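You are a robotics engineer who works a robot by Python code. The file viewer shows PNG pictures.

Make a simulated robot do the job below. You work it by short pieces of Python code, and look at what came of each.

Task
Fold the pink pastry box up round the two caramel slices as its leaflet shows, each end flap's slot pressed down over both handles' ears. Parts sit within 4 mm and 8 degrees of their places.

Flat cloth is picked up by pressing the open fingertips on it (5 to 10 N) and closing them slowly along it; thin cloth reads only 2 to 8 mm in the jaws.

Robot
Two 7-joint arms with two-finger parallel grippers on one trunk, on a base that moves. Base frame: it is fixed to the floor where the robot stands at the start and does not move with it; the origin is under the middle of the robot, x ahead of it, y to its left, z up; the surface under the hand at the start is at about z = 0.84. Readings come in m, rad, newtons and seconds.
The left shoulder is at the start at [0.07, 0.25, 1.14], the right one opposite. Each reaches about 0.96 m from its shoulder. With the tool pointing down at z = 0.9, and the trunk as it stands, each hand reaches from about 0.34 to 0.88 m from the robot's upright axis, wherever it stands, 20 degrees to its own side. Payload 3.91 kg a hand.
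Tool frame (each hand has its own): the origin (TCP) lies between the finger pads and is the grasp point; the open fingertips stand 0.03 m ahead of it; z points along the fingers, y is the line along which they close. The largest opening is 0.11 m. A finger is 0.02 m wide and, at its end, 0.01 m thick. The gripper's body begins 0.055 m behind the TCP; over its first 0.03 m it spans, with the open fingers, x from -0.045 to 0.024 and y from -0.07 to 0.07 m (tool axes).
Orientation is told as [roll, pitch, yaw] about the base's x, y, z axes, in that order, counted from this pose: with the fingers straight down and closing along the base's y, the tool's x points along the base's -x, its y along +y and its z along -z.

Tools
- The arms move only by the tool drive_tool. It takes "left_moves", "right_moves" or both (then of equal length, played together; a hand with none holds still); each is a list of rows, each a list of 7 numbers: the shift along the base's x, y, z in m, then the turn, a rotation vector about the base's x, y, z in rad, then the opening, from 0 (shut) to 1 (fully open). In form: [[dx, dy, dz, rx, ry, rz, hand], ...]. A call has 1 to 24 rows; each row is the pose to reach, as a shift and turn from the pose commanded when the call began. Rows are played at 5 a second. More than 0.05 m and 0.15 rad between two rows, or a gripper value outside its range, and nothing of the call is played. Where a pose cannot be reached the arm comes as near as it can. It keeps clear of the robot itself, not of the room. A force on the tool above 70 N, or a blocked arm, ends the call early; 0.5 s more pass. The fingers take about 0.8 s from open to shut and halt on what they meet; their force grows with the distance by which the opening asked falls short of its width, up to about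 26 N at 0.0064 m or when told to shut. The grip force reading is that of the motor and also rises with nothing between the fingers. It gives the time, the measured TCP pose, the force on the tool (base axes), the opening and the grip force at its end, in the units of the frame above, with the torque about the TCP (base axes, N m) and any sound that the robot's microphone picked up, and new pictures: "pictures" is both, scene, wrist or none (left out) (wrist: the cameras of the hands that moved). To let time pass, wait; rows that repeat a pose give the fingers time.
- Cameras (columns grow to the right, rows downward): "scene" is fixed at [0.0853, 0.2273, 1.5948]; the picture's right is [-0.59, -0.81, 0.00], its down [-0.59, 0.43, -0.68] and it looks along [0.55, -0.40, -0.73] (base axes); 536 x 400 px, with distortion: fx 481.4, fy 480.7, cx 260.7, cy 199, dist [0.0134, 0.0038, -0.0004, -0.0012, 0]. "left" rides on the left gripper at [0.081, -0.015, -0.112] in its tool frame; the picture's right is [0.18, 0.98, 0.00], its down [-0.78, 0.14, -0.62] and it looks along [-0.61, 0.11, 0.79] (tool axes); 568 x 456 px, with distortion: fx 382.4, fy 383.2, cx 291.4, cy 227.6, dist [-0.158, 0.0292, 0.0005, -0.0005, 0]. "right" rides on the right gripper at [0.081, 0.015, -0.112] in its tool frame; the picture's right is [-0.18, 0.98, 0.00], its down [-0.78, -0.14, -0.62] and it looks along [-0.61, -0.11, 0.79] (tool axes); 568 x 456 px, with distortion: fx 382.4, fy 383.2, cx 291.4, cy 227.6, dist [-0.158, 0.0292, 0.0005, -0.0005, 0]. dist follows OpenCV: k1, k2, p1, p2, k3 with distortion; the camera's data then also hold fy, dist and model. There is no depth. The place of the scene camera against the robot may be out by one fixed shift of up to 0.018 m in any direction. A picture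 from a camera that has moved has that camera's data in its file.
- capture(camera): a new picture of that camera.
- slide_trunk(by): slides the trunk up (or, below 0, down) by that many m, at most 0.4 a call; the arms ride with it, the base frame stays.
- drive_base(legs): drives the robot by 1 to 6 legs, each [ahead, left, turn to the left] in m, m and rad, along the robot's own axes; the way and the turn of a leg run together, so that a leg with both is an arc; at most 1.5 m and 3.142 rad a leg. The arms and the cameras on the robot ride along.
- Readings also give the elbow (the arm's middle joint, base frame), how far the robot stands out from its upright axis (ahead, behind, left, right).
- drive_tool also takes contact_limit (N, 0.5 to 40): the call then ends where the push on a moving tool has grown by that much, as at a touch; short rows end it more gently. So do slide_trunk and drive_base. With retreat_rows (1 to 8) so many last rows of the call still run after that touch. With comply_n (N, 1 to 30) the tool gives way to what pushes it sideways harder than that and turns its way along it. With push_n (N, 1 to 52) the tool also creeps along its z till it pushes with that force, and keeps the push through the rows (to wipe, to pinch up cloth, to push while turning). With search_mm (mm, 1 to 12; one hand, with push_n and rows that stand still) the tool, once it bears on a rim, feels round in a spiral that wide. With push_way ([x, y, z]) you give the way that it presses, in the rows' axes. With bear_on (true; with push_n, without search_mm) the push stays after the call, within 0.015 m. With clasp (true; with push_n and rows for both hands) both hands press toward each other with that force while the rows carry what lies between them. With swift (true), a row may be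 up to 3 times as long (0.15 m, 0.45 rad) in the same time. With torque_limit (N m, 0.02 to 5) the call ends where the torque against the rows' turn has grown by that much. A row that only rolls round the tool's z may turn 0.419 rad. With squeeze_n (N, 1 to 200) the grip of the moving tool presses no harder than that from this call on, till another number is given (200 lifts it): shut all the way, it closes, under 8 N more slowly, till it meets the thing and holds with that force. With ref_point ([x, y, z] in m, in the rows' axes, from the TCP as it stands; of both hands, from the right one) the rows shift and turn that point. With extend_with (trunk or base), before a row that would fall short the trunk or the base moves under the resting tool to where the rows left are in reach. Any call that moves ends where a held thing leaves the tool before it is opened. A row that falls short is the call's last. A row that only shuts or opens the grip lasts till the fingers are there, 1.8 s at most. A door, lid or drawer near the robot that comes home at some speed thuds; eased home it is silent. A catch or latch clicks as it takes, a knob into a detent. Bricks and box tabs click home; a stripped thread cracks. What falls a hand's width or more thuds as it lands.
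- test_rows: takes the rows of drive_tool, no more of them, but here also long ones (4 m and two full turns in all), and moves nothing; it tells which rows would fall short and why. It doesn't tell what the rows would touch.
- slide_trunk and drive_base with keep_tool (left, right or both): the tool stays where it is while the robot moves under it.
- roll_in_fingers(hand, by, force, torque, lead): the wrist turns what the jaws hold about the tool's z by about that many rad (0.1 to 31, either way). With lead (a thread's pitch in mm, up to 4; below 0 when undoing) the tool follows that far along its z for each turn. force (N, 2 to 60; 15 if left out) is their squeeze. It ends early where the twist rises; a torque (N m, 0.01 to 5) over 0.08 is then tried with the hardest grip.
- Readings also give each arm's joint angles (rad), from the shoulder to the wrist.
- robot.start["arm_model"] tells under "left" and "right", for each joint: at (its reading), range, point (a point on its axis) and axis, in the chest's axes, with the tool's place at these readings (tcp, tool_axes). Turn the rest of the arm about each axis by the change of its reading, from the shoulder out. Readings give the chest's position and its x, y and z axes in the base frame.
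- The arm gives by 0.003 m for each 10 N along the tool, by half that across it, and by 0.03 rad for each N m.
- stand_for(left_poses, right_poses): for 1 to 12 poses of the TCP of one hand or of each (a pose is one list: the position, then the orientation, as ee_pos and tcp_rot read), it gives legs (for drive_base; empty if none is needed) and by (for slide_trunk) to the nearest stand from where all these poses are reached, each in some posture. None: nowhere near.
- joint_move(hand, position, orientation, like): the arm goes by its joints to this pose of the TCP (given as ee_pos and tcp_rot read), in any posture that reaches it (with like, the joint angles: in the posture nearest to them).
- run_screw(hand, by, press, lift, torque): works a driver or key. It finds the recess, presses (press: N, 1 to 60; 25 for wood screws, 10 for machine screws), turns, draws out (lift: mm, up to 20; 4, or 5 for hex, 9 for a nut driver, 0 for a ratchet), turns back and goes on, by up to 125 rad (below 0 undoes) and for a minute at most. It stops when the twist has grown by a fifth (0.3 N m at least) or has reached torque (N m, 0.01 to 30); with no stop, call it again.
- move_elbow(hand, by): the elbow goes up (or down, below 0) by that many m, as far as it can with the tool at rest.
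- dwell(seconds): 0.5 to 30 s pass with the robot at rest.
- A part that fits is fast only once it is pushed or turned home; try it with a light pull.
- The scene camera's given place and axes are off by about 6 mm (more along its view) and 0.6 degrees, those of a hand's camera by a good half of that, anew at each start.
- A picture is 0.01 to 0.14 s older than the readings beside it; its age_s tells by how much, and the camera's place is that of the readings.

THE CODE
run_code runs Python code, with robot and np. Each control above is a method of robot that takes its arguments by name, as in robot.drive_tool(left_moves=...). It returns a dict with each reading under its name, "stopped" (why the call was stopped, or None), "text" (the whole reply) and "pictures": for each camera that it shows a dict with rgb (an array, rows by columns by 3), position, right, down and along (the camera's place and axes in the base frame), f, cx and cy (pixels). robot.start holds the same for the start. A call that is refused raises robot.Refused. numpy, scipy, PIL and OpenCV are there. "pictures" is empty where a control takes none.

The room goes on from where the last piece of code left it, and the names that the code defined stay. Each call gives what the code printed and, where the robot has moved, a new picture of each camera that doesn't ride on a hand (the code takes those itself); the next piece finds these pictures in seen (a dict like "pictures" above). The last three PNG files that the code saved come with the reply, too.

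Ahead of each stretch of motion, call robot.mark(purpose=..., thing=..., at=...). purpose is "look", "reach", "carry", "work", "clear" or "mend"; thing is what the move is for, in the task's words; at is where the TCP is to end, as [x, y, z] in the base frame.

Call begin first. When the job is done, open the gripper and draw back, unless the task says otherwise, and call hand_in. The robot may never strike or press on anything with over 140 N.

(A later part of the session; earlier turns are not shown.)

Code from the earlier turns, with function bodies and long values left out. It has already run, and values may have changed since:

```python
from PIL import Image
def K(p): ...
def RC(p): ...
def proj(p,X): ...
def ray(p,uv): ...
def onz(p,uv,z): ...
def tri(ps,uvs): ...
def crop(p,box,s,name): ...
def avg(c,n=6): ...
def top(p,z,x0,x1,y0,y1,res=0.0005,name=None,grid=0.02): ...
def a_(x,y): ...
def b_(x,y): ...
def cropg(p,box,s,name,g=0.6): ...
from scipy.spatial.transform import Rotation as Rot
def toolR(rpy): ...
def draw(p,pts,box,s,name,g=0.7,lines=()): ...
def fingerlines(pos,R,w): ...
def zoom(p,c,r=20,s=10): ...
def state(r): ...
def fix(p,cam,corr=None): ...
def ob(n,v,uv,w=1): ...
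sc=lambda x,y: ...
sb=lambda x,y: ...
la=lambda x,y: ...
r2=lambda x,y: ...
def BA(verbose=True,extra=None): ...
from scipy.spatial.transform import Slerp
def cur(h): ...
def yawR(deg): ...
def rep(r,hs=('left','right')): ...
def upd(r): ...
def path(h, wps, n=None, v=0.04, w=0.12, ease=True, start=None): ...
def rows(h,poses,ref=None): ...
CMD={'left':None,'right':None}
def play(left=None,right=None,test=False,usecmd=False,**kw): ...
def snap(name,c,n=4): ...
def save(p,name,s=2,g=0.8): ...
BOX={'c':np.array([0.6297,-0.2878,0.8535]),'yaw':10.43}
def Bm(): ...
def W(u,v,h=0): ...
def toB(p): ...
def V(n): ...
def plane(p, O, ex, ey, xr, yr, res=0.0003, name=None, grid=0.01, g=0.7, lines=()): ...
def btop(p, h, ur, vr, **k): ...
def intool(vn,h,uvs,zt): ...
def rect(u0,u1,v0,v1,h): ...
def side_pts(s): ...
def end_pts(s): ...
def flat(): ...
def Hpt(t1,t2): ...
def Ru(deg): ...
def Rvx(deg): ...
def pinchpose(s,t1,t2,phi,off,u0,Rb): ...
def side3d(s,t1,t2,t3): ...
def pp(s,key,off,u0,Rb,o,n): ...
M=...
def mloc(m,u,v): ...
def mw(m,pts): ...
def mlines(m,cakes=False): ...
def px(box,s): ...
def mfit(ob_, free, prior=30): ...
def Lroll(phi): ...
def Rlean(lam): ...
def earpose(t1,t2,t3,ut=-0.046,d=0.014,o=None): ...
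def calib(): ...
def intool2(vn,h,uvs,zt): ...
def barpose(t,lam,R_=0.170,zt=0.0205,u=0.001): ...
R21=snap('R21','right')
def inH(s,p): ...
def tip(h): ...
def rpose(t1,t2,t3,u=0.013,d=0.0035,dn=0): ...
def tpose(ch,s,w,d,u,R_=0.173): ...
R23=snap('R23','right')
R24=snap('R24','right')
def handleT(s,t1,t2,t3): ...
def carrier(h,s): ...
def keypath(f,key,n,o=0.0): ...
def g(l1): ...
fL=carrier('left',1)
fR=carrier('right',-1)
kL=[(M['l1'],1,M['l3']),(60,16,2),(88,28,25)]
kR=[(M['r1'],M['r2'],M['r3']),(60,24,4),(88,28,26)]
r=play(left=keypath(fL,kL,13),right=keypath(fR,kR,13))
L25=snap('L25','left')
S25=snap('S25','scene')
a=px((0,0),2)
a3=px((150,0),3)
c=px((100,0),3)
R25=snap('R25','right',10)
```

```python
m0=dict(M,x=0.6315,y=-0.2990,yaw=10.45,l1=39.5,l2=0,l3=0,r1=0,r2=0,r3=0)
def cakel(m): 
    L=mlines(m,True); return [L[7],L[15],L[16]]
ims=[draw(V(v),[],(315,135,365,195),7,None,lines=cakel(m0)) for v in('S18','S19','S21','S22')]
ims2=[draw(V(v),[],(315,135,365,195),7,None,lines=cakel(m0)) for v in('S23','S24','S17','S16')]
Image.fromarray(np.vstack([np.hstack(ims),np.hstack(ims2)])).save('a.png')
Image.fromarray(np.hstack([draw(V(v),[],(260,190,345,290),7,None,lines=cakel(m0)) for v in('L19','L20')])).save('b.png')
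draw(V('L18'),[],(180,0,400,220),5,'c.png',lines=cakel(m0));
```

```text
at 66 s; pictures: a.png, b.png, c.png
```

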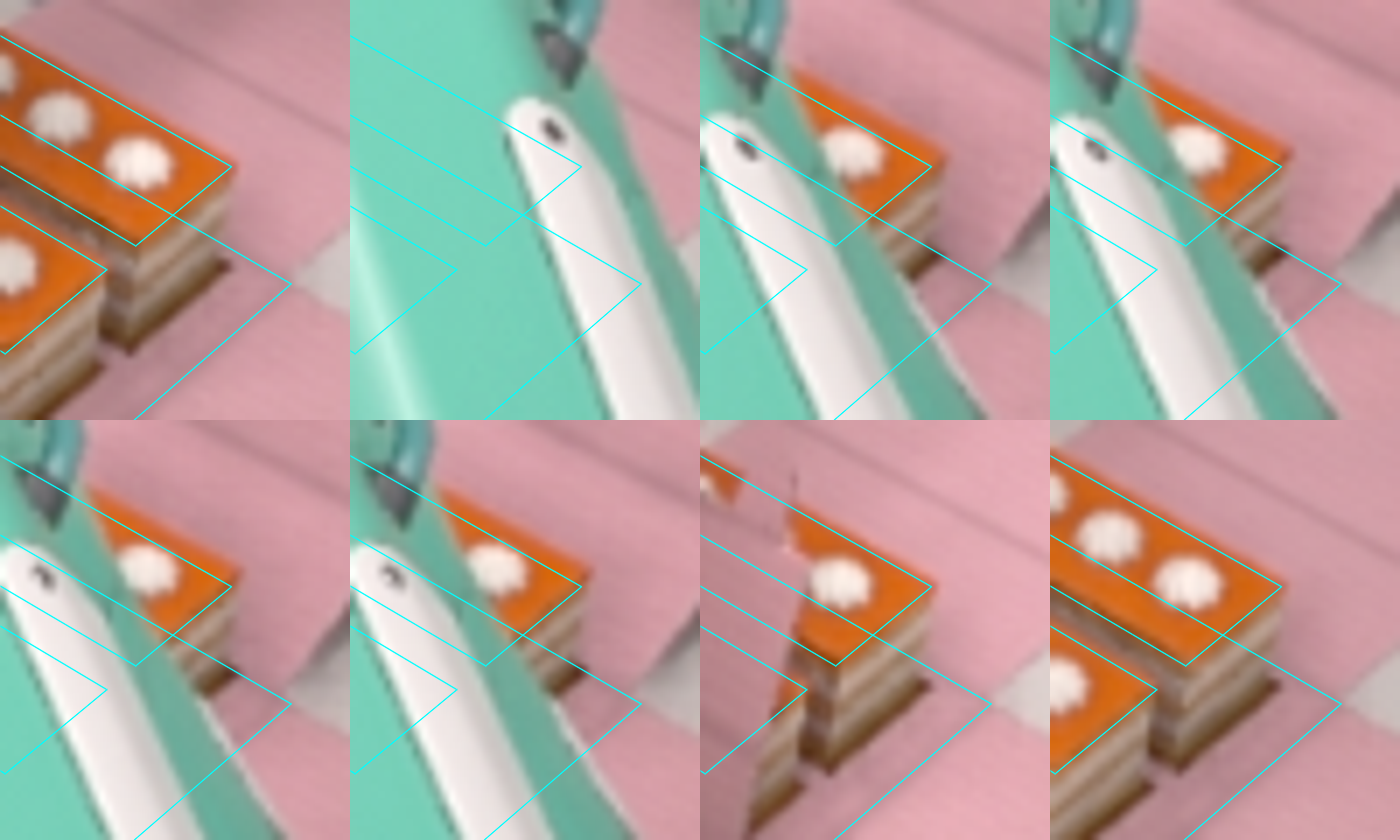

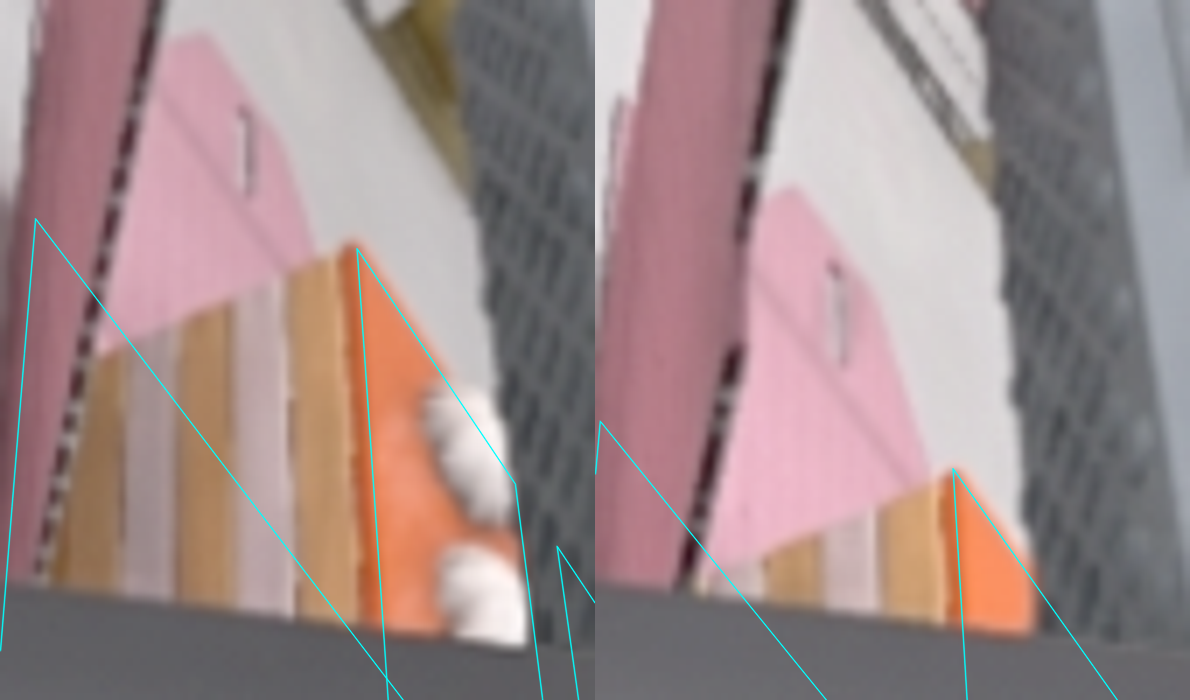

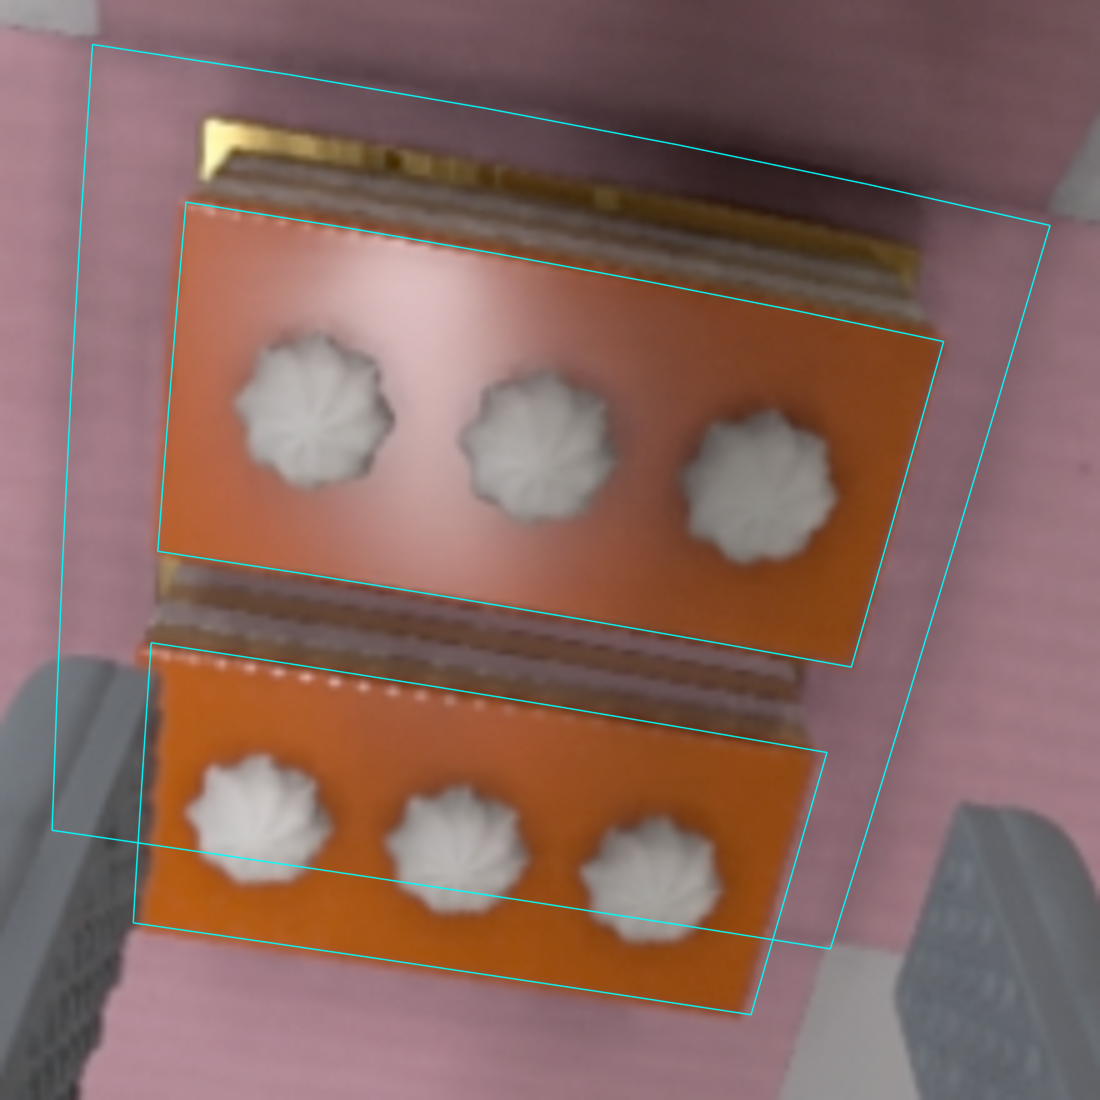

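```python
a=px((0,0),2)
mfit([(R25,(144.5,66),a(858,420)),(R25,(70.5,66),a(863,264)),(R25,(184,14.5),a(744,504)),(R25,(144.5,39),a(798,429)),(R25,(-28,202),a(975,62)),(R25,(-28,232),a(1063,102)),(R25,(-19,241),a(1085,183)),(R25,(28,232),a(1013,430)),(R25,(61,229.5),a(976,546)),(R25,(70.5,199.5),a(923,490)),(R25,(-28,-202),a(529,122)),(R25,(-28,-232),a(520,174)),
(L25,(144.5,-66),a(733,421)),(L25,(-61,-229.5),a(970,381)),(L25,(-70.5,-199.5),a(924,526)),(L25,(-28,-202),a(872,402)),(L25,(70.5,-134),a(803,398)),(L25,(70.5,134),a(479,352)),(L25,(70.5,199.5),a(571,210))],['x','y','yaw','l1','l2','l3','r1','r2','r3'])
print('right tip in handle frame',inH(-1,tip('right')),'left',inH(1,tip('left')))
draw(R25,[],(0,0,568,300),2,'a.png',lines=mlines(M)); draw(L25,[],(0,0,568,300),2,'b.png',lines=mlines(M));
print(np.round(Bm().T@cur('left')[1],3),np.round(Bm().T@cur('right')[1],3))
```

```text
{'x': 0.6342, 'y': -0.299, 'yaw': 11.2, 'l1': 90.0, 'l2': 22.6, 'l3': 22.0, 'r1': 90.1, 'r2': 26.6, 'r3': 26.7} res mm [0.3 0.8 0.2 0.7 0.7 0.4 0.9 1.5 0.6 0.4 0.5 0.8 0.7 0.5 0.9 1.  1.6 1.
 1. ]
right tip in handle frame [0.0161 0.0057 0.0003] left [-0.0455  0.0129  0.0002]
[[ 0.008 -0.006  1.   ]
 [-0.018 -1.    -0.006]
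 [ 1.    -0.018 -0.009]] [[-1.    -0.004 -0.001]
 [-0.004  1.     0.008]
 [ 0.001  0.008 -1.   ]]
at 66 s; pictures: a.png, b.png
```

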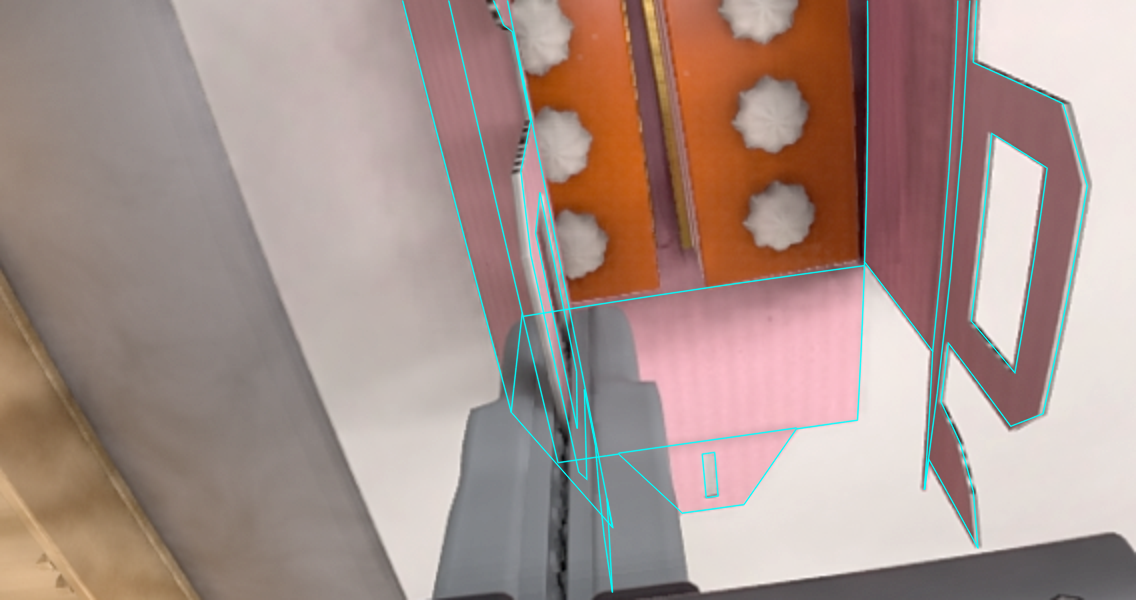

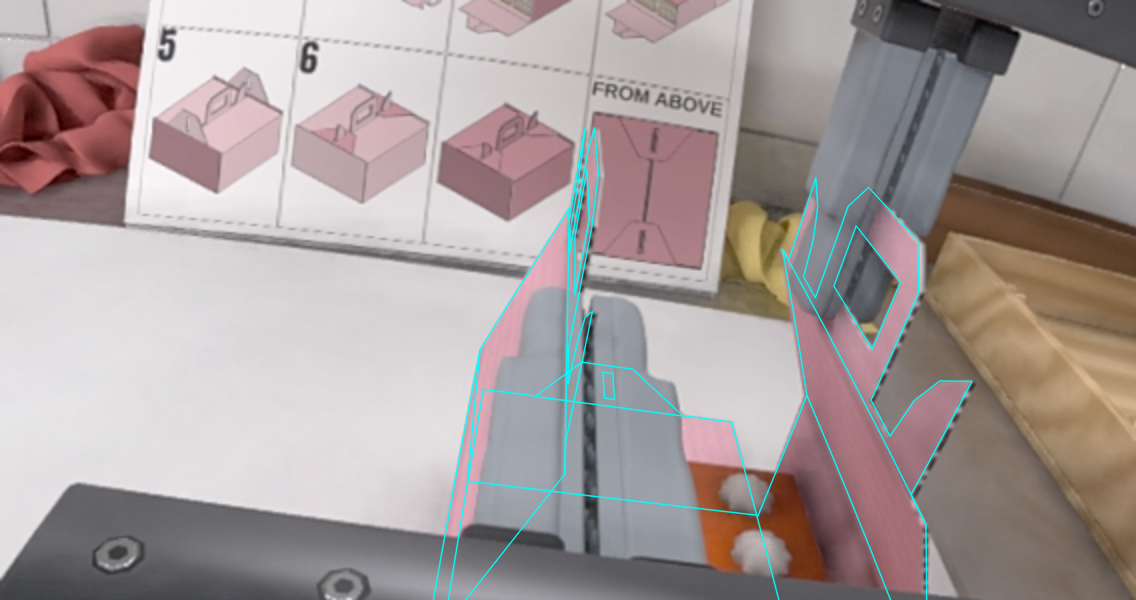

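```python
fL0=carrier('left',1); fR0=carrier('right',-1)
du=Bm()[:,0]*0.0004
fL=lambda *k:(fL0(*k)[0]-du,fL0(*k)[1]); fR=lambda *k:(fR0(*k)[0]+du,fR0(*k)[1])
kL=[(M['l1'],M['l2'],M['l3']),(87,58,55),(82,97,89)]; kR=[(M['r1'],M['r2'],M['r3']),(87,58,55),(82,97,89)]
robot.mark(purpose='work',thing='lids of the box: fold in, handles upright',at=[float(x) for x in fR(82,97,89)[0]])
pl=keypath(fL,kL,10); pr=keypath(fR,kR,10)
r=play(left=pl+[pl[-1]]*3,right=pr+[pr[-1]]*3)
print([l for l in r['text'].split('\n') if 'mean' in l or 'elbow' in l or 'joint ang' in l])
M.update(l1=82,l2=97,l3=89,r1=82,r2=97,r3=89)
L26=snap('L26','left'); R26=snap('R26','right'); S26=snap('S26','scene')
draw(R26,[],(0,0,568,300),2,'a.png',lines=mlines(M,True)); draw(L26,[],(0,0,568,300),2,'b.png',lines=mlines(M,True));
```

```text
t 68.9 stopped: None
  left pos [0.5607, -0.303, 0.9346] rot [-56.4  89.3 134.6] F [0.6, 0.6, 0.8] T [0.09, -0.2, 0.05] w 0.0004 gf 26.4
  right pos [0.653, -0.3064, 0.9568] rot [ 0.7  0.2 11.8] F [-0.4, 0.2, 0.3] T [-0.03, 0.01, -0.08] w 0.001 gf 25.9
['left_mean force: [0.03, 0.26, 0.65]', 'left_joint angles: [1.656, -0.321, -2.196, 1.62, 0.398, -1.969, -0.859]', 'left_elbow: [0.4421, -0.0515, 1.1643]', 'right_mean force: [-0.28, 0.03, 0.88]', 'right_joint angles: [1.651, 0.543, -1.669, 1.513, -1.494, 1.511, -2.381]', 'right_elbow: [0.4214, -0.596, 1.1679]']
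at 69 s; pictures: scene, a.png, b.png
```

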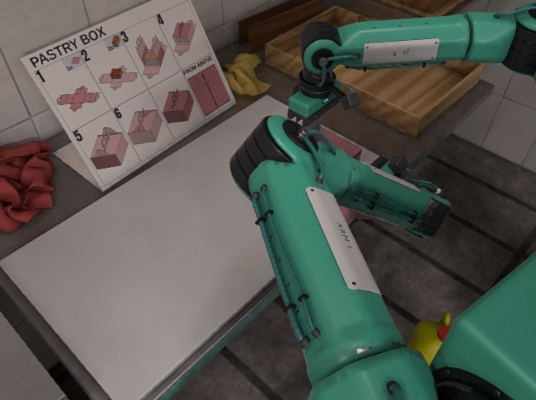

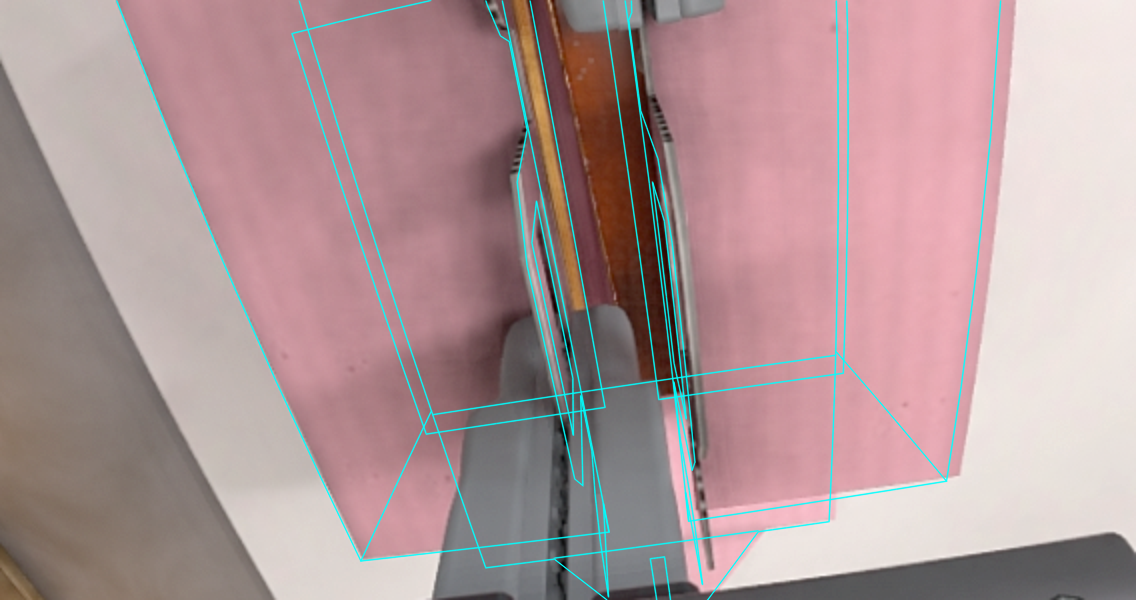

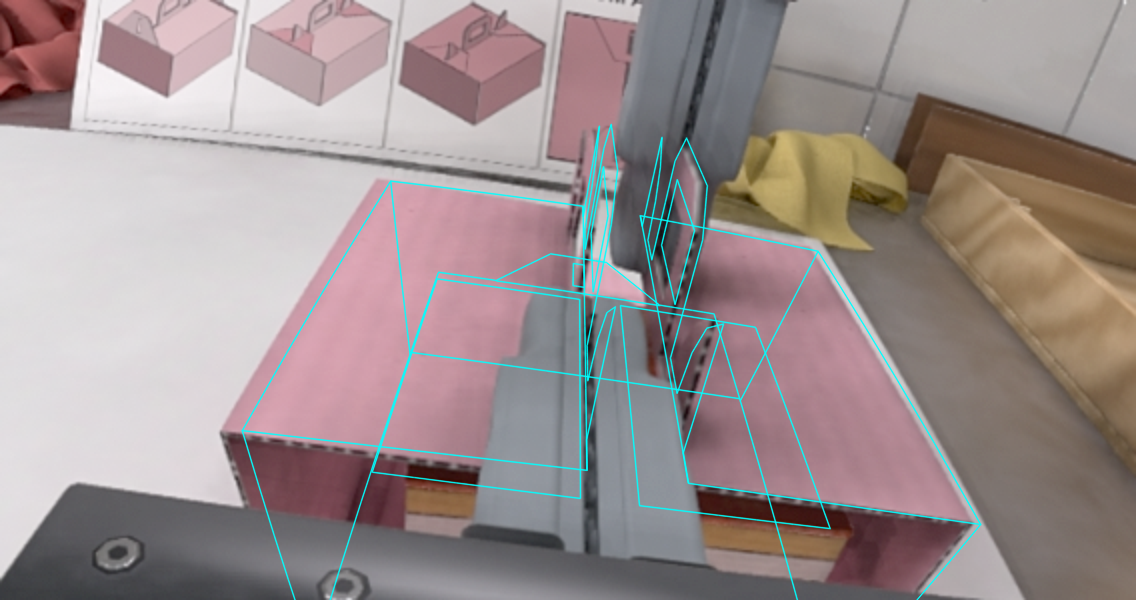

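```python
robot.mark(purpose='mend',thing='caramel slices, slid 7 mm off their outlines: open the sides to reach them',at=[float(x) for x in fR(45,48,45)[0]])
kL=[(82,97,89),(62,72,66),(30,44,26)]; kR=[(82,97,89),(66,70,64),(45,48,45)]
pl=keypath(fL,kL,11); pr=keypath(fR,kR,11)
pe,Re,_=pr[-1]
r=play(left=pl,right=pr+[(pe,Re,0.18)]*2)
M.update(l1=30,l2=44,l3=26,r1=45,r2=48,r3=45)
R27=snap('R27','right'); S27=snap('S27','scene')
draw(R27,[],(0,0,568,300),2,'a.png',lines=mlines(M,True)); draw(S27,[],(280,60,440,240),5,'b.png',lines=mlines(M));
```

```text
t 71.8 stopped: None
  left pos [0.5318, -0.1643, 0.9618] rot [ 89.7  48.  -79.9] F [0.0, 0.0, 0.0] T [-0.04, 0.03, 0.05] w 0.0004 gf 25.6
  right pos [0.6759, -0.426, 0.9933] rot [42.1  0.2 11.1] F [0.2, -1.0, -0.1] T [0.06, 0.02, 0.02] w 0.0201 gf 0.0
at 72 s; pictures: scene, a.png, b.png
```

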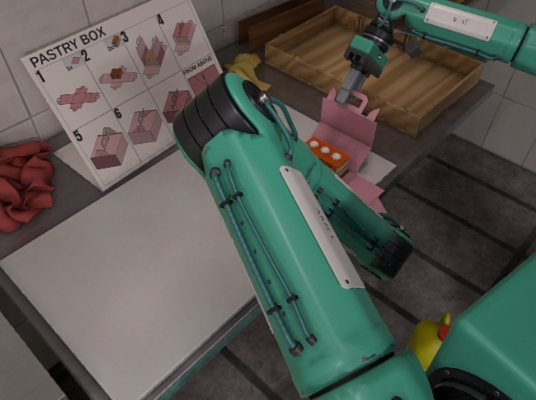

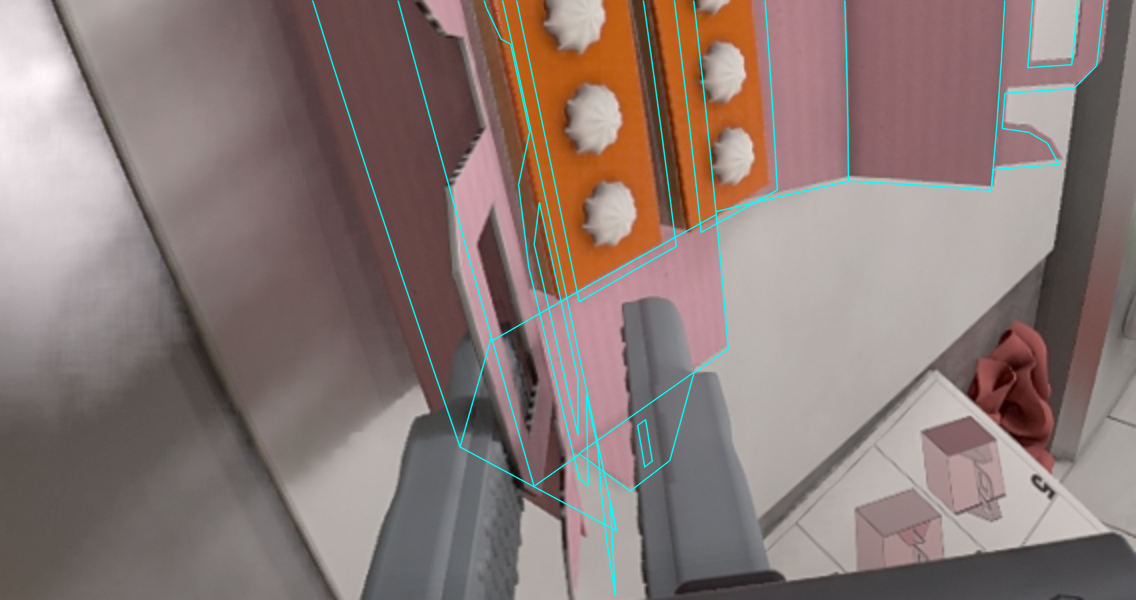

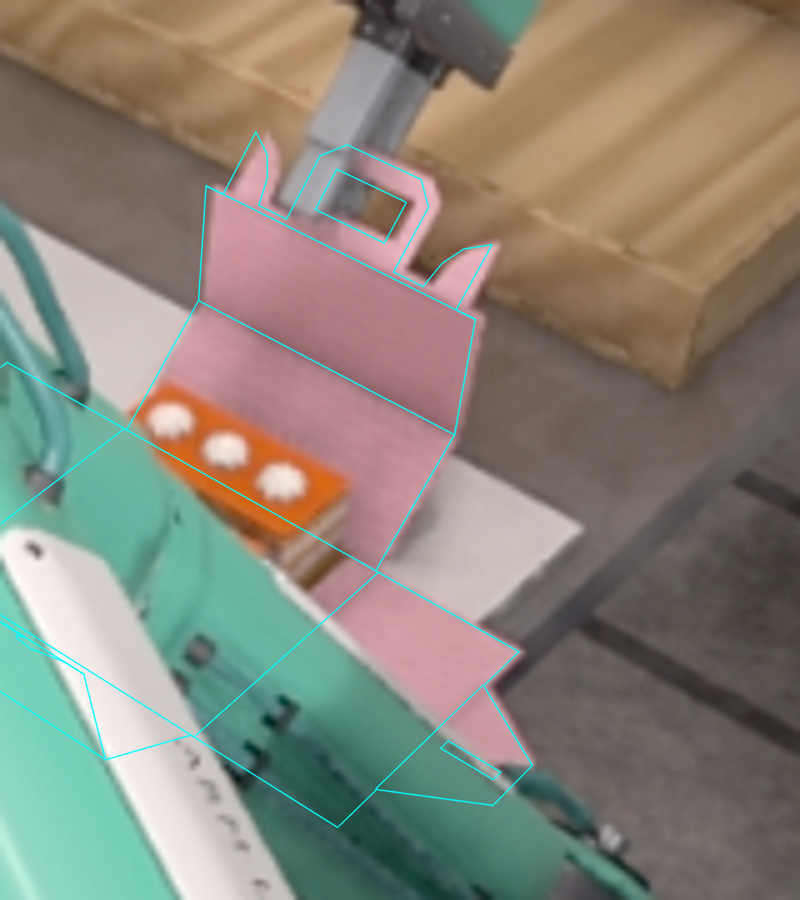

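```python
p0,R0_=cur('right'); YB=BOX['yaw']-90
Rm=Slerp([0,1],Rot.from_matrix([R0_,yawR(YB)]))
pr=path('right',[(p0-R0_[:,2]*0.045,R0_,0.2),(W(0.01,-0.15,0.195),Rm(0.3).as_matrix(),0.5),(W(0,-0.04,0.19),Rm(0.85).as_matrix(),1.0),(W(0,0.015,0.135),yawR(YB),1.0),(W(0,0.022,0.105),yawR(YB),1.0)],v=0.035,w=0.13)
print(len(pr)); play(right=pr,test=True)
r=play(right=pr,squeeze_n=20)
R28=snap('R28','right',6); S28=snap('S28','scene')
draw(R28,[],(0,0,568,300),2,'a.png',lines=mlines(M,True)); btop(R28,0.0435,(-0.09,0.09),(-0.09,0.10),res=0.0002,name='b.png'); btop(R28,0.0,(-0.2,0.2),(-0.1,0.1),res=0.0003,name='c.png');
```

```text
18
every row is in reach
t 75.8 stopped: None
  right pos [0.6302, -0.2768, 0.9592] rot [ -0.1  -0.3 -78.4] F [1.0, -0.5, 0.5] T [0.02, -0.01, -0.02] w 0.1099 gf 0.1
at 76 s; pictures: scene, a.png, b.png, c.png
```

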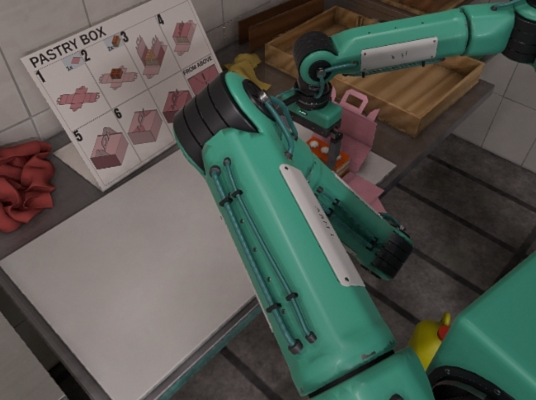

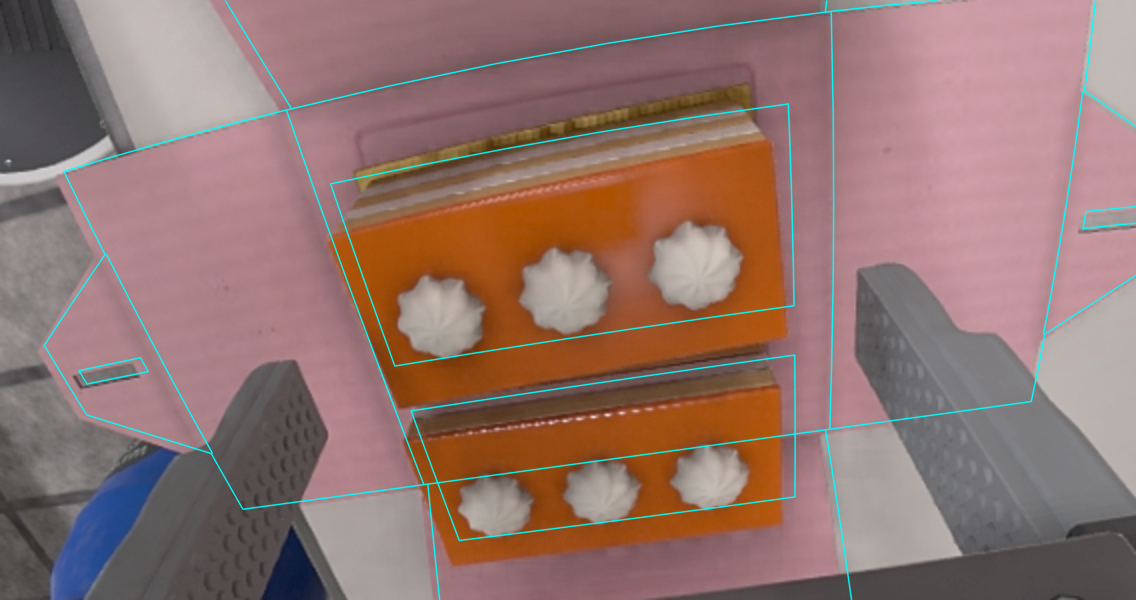

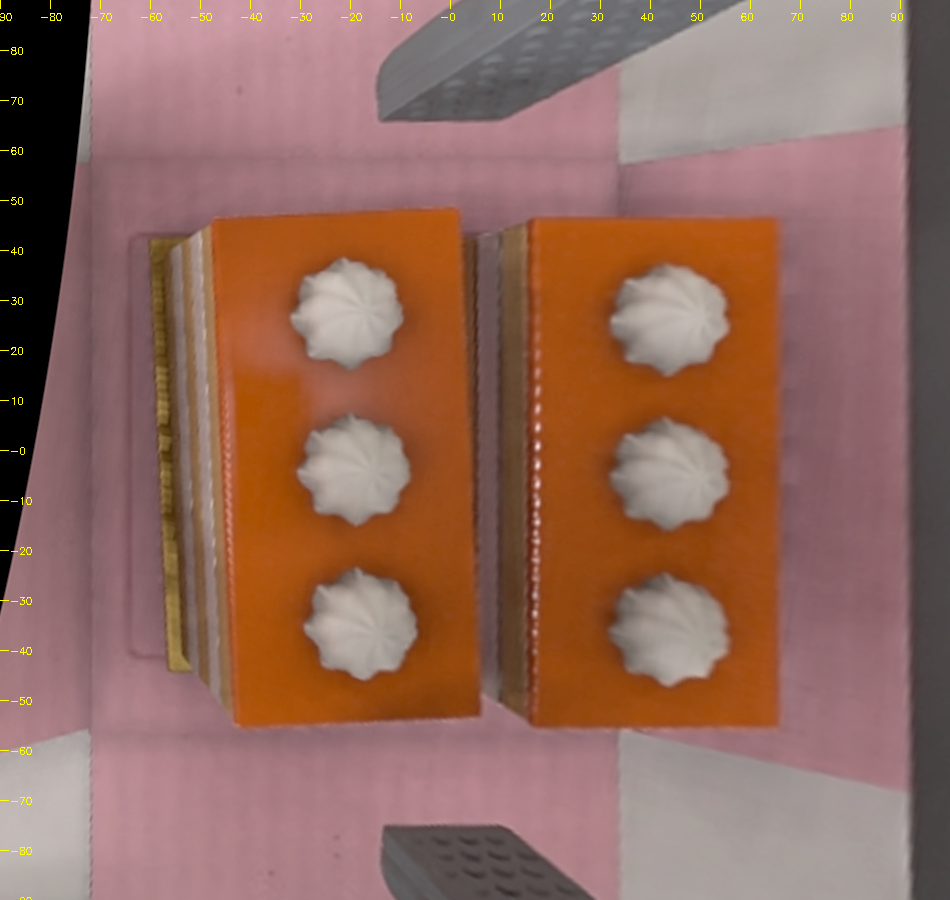

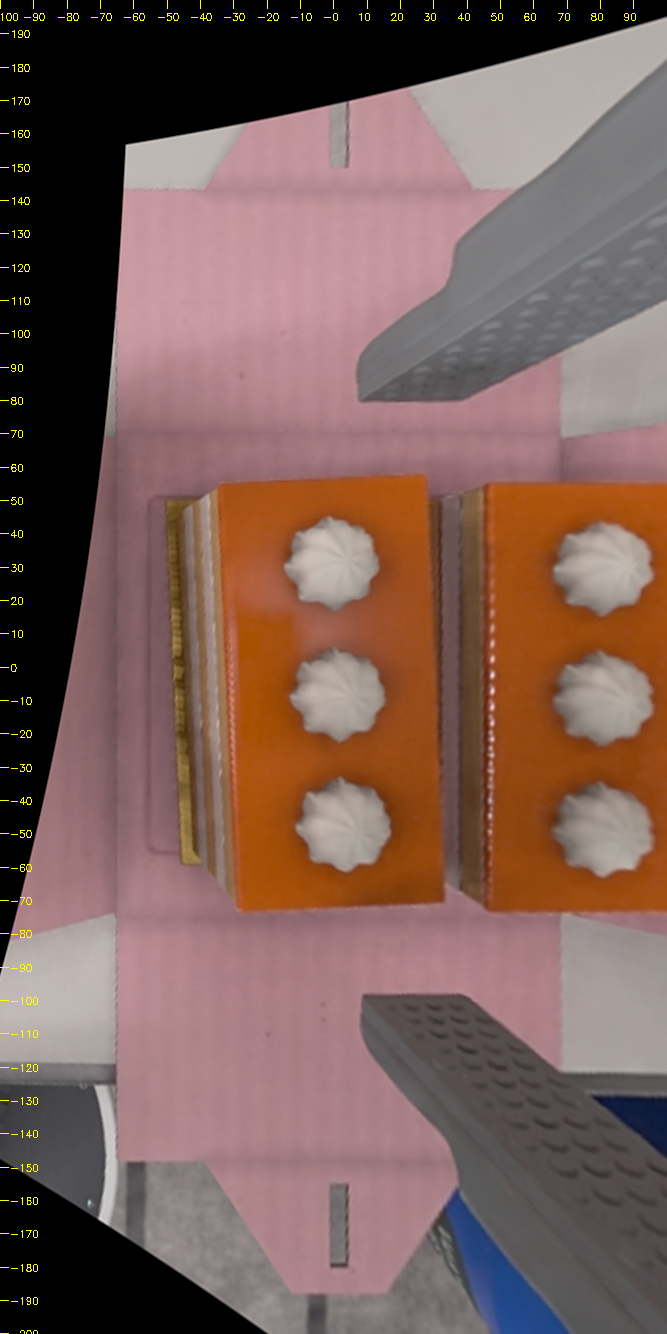

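```python
robot.mark(purpose='mend',thing='left caramel slice back on its outline',at=[float(x) for x in W(-0.0022,0.0293,0.039)])
Ra=yawR(YB+2.4); Rb=yawR(YB)
r=play(right=path('right',[(W(-0.0033,0.0213,0.07),Ra,1.0),(W(-0.0033,0.0213,0.039),Ra,1.0)],v=0.025))
r=play(right=[(*CMD['right'],0.8)]*4,usecmd=True,squeeze_n=4)
p0=CMD['right'][0]; d=Bm()@[0.0011,0.008,0]
r=play(right=[(p0+[0,0,0.003],Ra,0.8),(p0+[0,0,0.003]+d*0.5,yawR(YB+1.2),0.8),(p0+[0,0,0.003]+d,Rb,0.8),(p0+[0,0,0.001]+d,Rb,0.8),(p0+d,Rb,0.8)],usecmd=True)
R29=snap('R29','right')
draw(R29,[],(0,0,568,300),2,'a.png'); btop(R29,0.0,(-0.2,0.2),(-0.1,0.1),res=0.0003,name='c.png');
```

```text
t 77.2 stopped: None
  right pos [0.6252, -0.2796, 0.8929] rot [  0.3   0.2 -76.5] F [-0.5, -0.5, -0.2] T [-0.01, 0.02, 0.04] w 0.1099 gf 0.1
t 79.0 stopped: None
  right pos [0.6254, -0.2799, 0.8929] rot [  0.2   0.5 -76.5] F [-0.7, 0.5, 0.2] T [0.0, -0.02, 0.02] w 0.1002 gf 3.0
t 80.6 stopped: None
  right pos [0.6255, -0.2698, 0.8931] rot [  0.1   0.5 -79. ] F [-0.5, 0.0, -1.0] T [-0.02, -0.03, 0.01] w 0.1002 gf 3.7
at 81 s; pictures: scene, a.png, c.png
```

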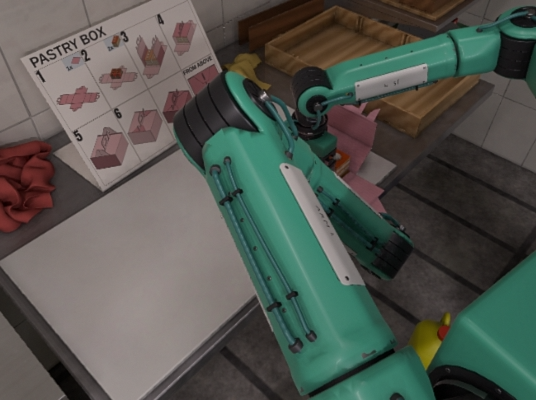

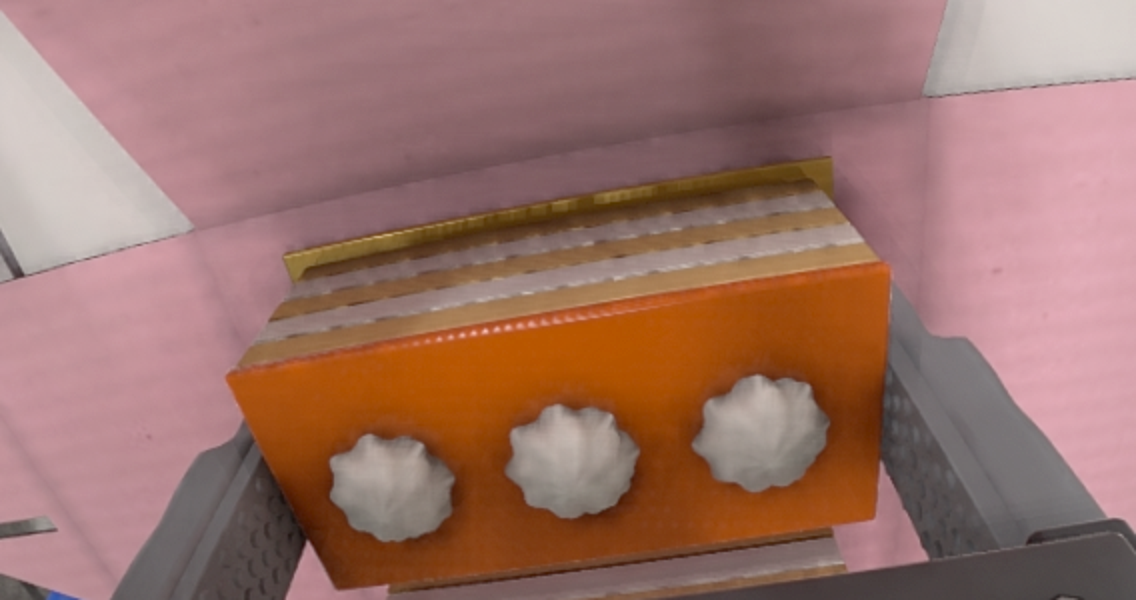

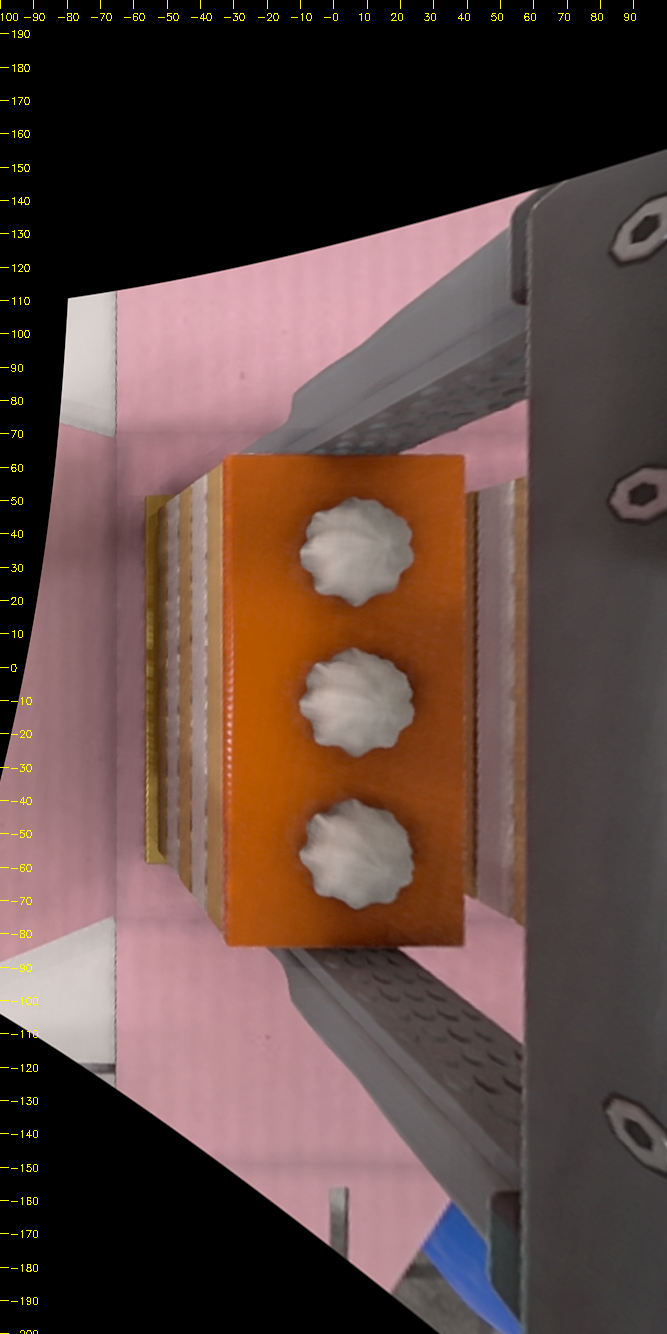

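```python
robot.mark(purpose='mend',thing='right caramel slice back on its outline',at=[float(x) for x in W(-0.0024,-0.0318,0.039)])
pc=CMD['right'][0]; print(toB(pc),toB(cur('right')[0]))
tg=W(-0.0044,-0.0395,0.039)
ps=[(pc-[0,0,0.0005],Rb,0.8),(pc-[0,0,0.0005],Rb,1.0),(pc,Rb,1.0),(pc+[0,0,0.002],Rb,1.0)]+[(pc+(tg-pc)*x+[0,0,z],Rb,1.0) for x,z in((0.12,0.005),(0.45,0.006),(0.8,0.005),(0.96,0.002),(1,0))]
r=play(right=ps,usecmd=True,squeeze_n=20)
r=play(right=[(*CMD['right'],0.8)]*4,usecmd=True,squeeze_n=4)
p0=CMD['right'][0]; d=Bm()@[0.0022,0.0077,0]
r=play(right=[(p0+[0,0,0.003],Rb,0.8),(p0+[0,0,0.003]+d*0.5,Rb,0.8),(p0+[0,0,0.003]+d,Rb,0.8),(p0+[0,0,0.001]+d,Rb,0.8),(p0+d-[0,0,0.0005],Rb,0.8)],usecmd=True)
R30=snap('R30','right')
draw(R30,[],(0,0,568,300),2,'a.png'); btop(R30,0.0,(-0.2,0.2),(-0.07,0.13),res=0.0003,name='c.png');
```

```text
[-0.0022  0.0293  0.039 ] [-0.00286347  0.03035149  0.0386    ]
t 82.8 stopped: None
  right pos [0.6366, -0.3388, 0.8951] rot [  0.4   0.3 -79. ] F [-0.4, 0.0, 0.2] T [0.0, 0.01, 0.02] w 0.11 gf 0.0
t 84.6 stopped: None
  right pos [0.6361, -0.3392, 0.8947] rot [  0.2   0.5 -78.9] F [-0.1, 0.1, -0.1] T [0.0, -0.03, 0.01] w 0.1002 gf 4.8
t 85.9 stopped: None
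  right pos [0.6386, -0.3306, 0.8933] rot [  0.2   0.5 -78.9] F [0.3, 0.1, -0.1] T [0.0, -0.01, -0.01] w 0.1003 gf 5.5
at 86 s; pictures: scene, a.png, c.png
```

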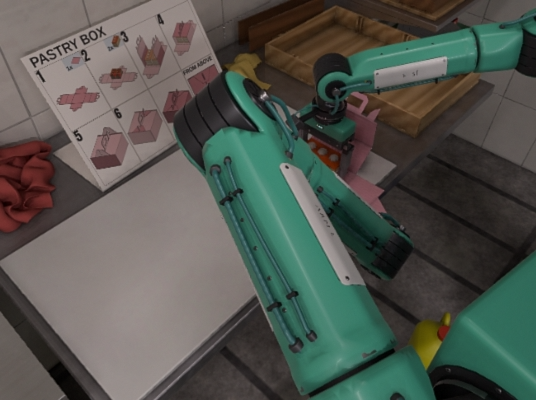

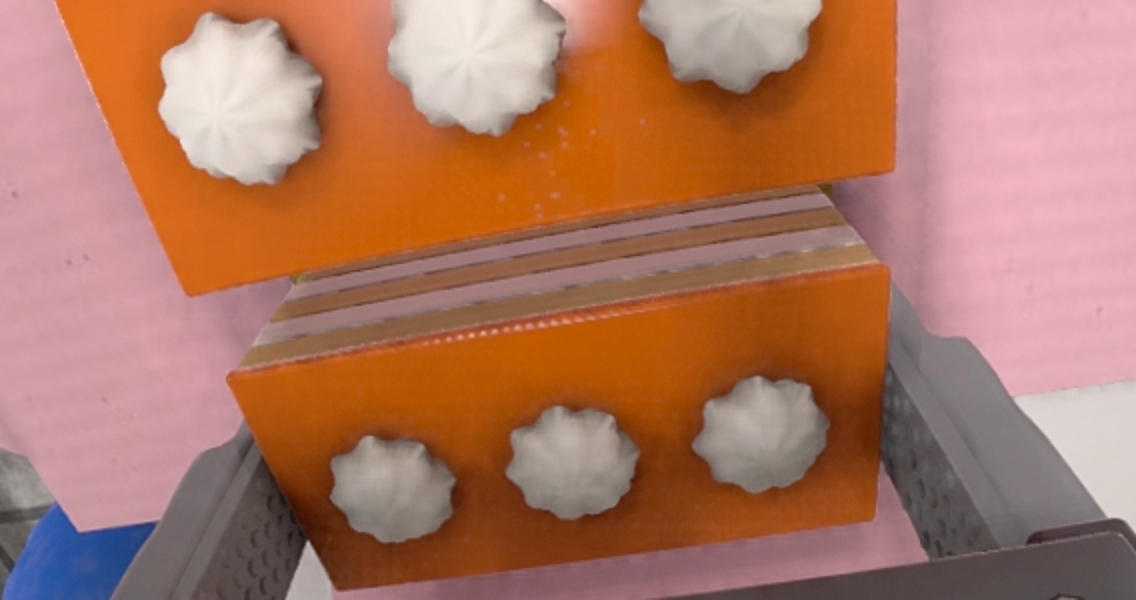

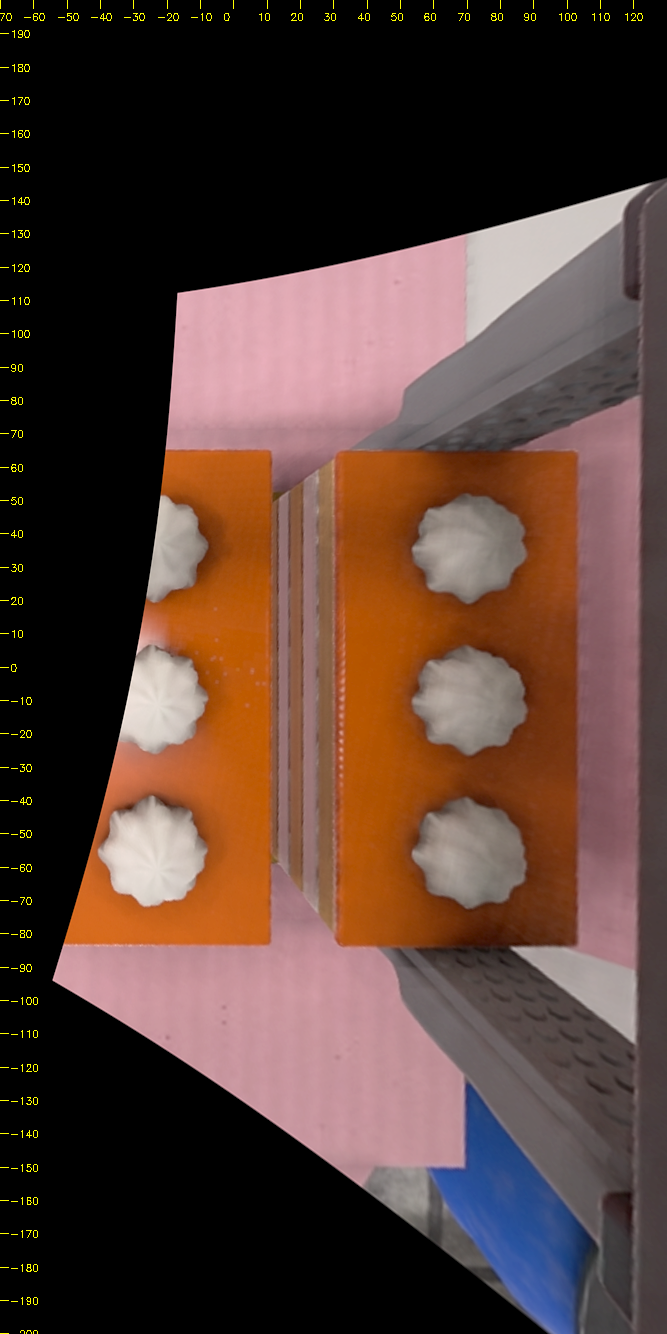

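```python
robot.mark(purpose='reach',thing='right handle of the box',at=[float(x) for x in W(0.018,-0.15,0.125)])
pc=CMD['right'][0]
ps=[(pc,Rb,1.0)]*2+[(pc+[0,0,z],Rb,1.0) for z in (0.004,0.02,0.05,0.085)]+[(W(0,-0.04,0.16),yawR(YB+4),1.0),(W(0,-0.05,0.183),yawR(YB+10),0.9),(W(0,-0.06,0.192),yawR(YB+16),0.8)]
r=play(right=ps,usecmd=True,squeeze_n=20)
R31=snap('R31','right'); S31=snap('S31','scene')
M.update(r1=35,r2=45,r3=45)
draw(R31,[],(0,0,568,300),2,'a.png',lines=mlines(M,True)); draw(S31,[],(280,60,440,240),5,'b.png',lines=mlines(M));
```

```text
t 88.4 stopped: None
  right pos [0.6456, -0.359, 1.0471] rot [  0.4   0.2 -62.9] F [-0.7, -0.4, 0.9] T [0.02, 0.03, 0.03] w 0.0879 gf 0.1
at 88 s; pictures: scene, a.png, b.png
```

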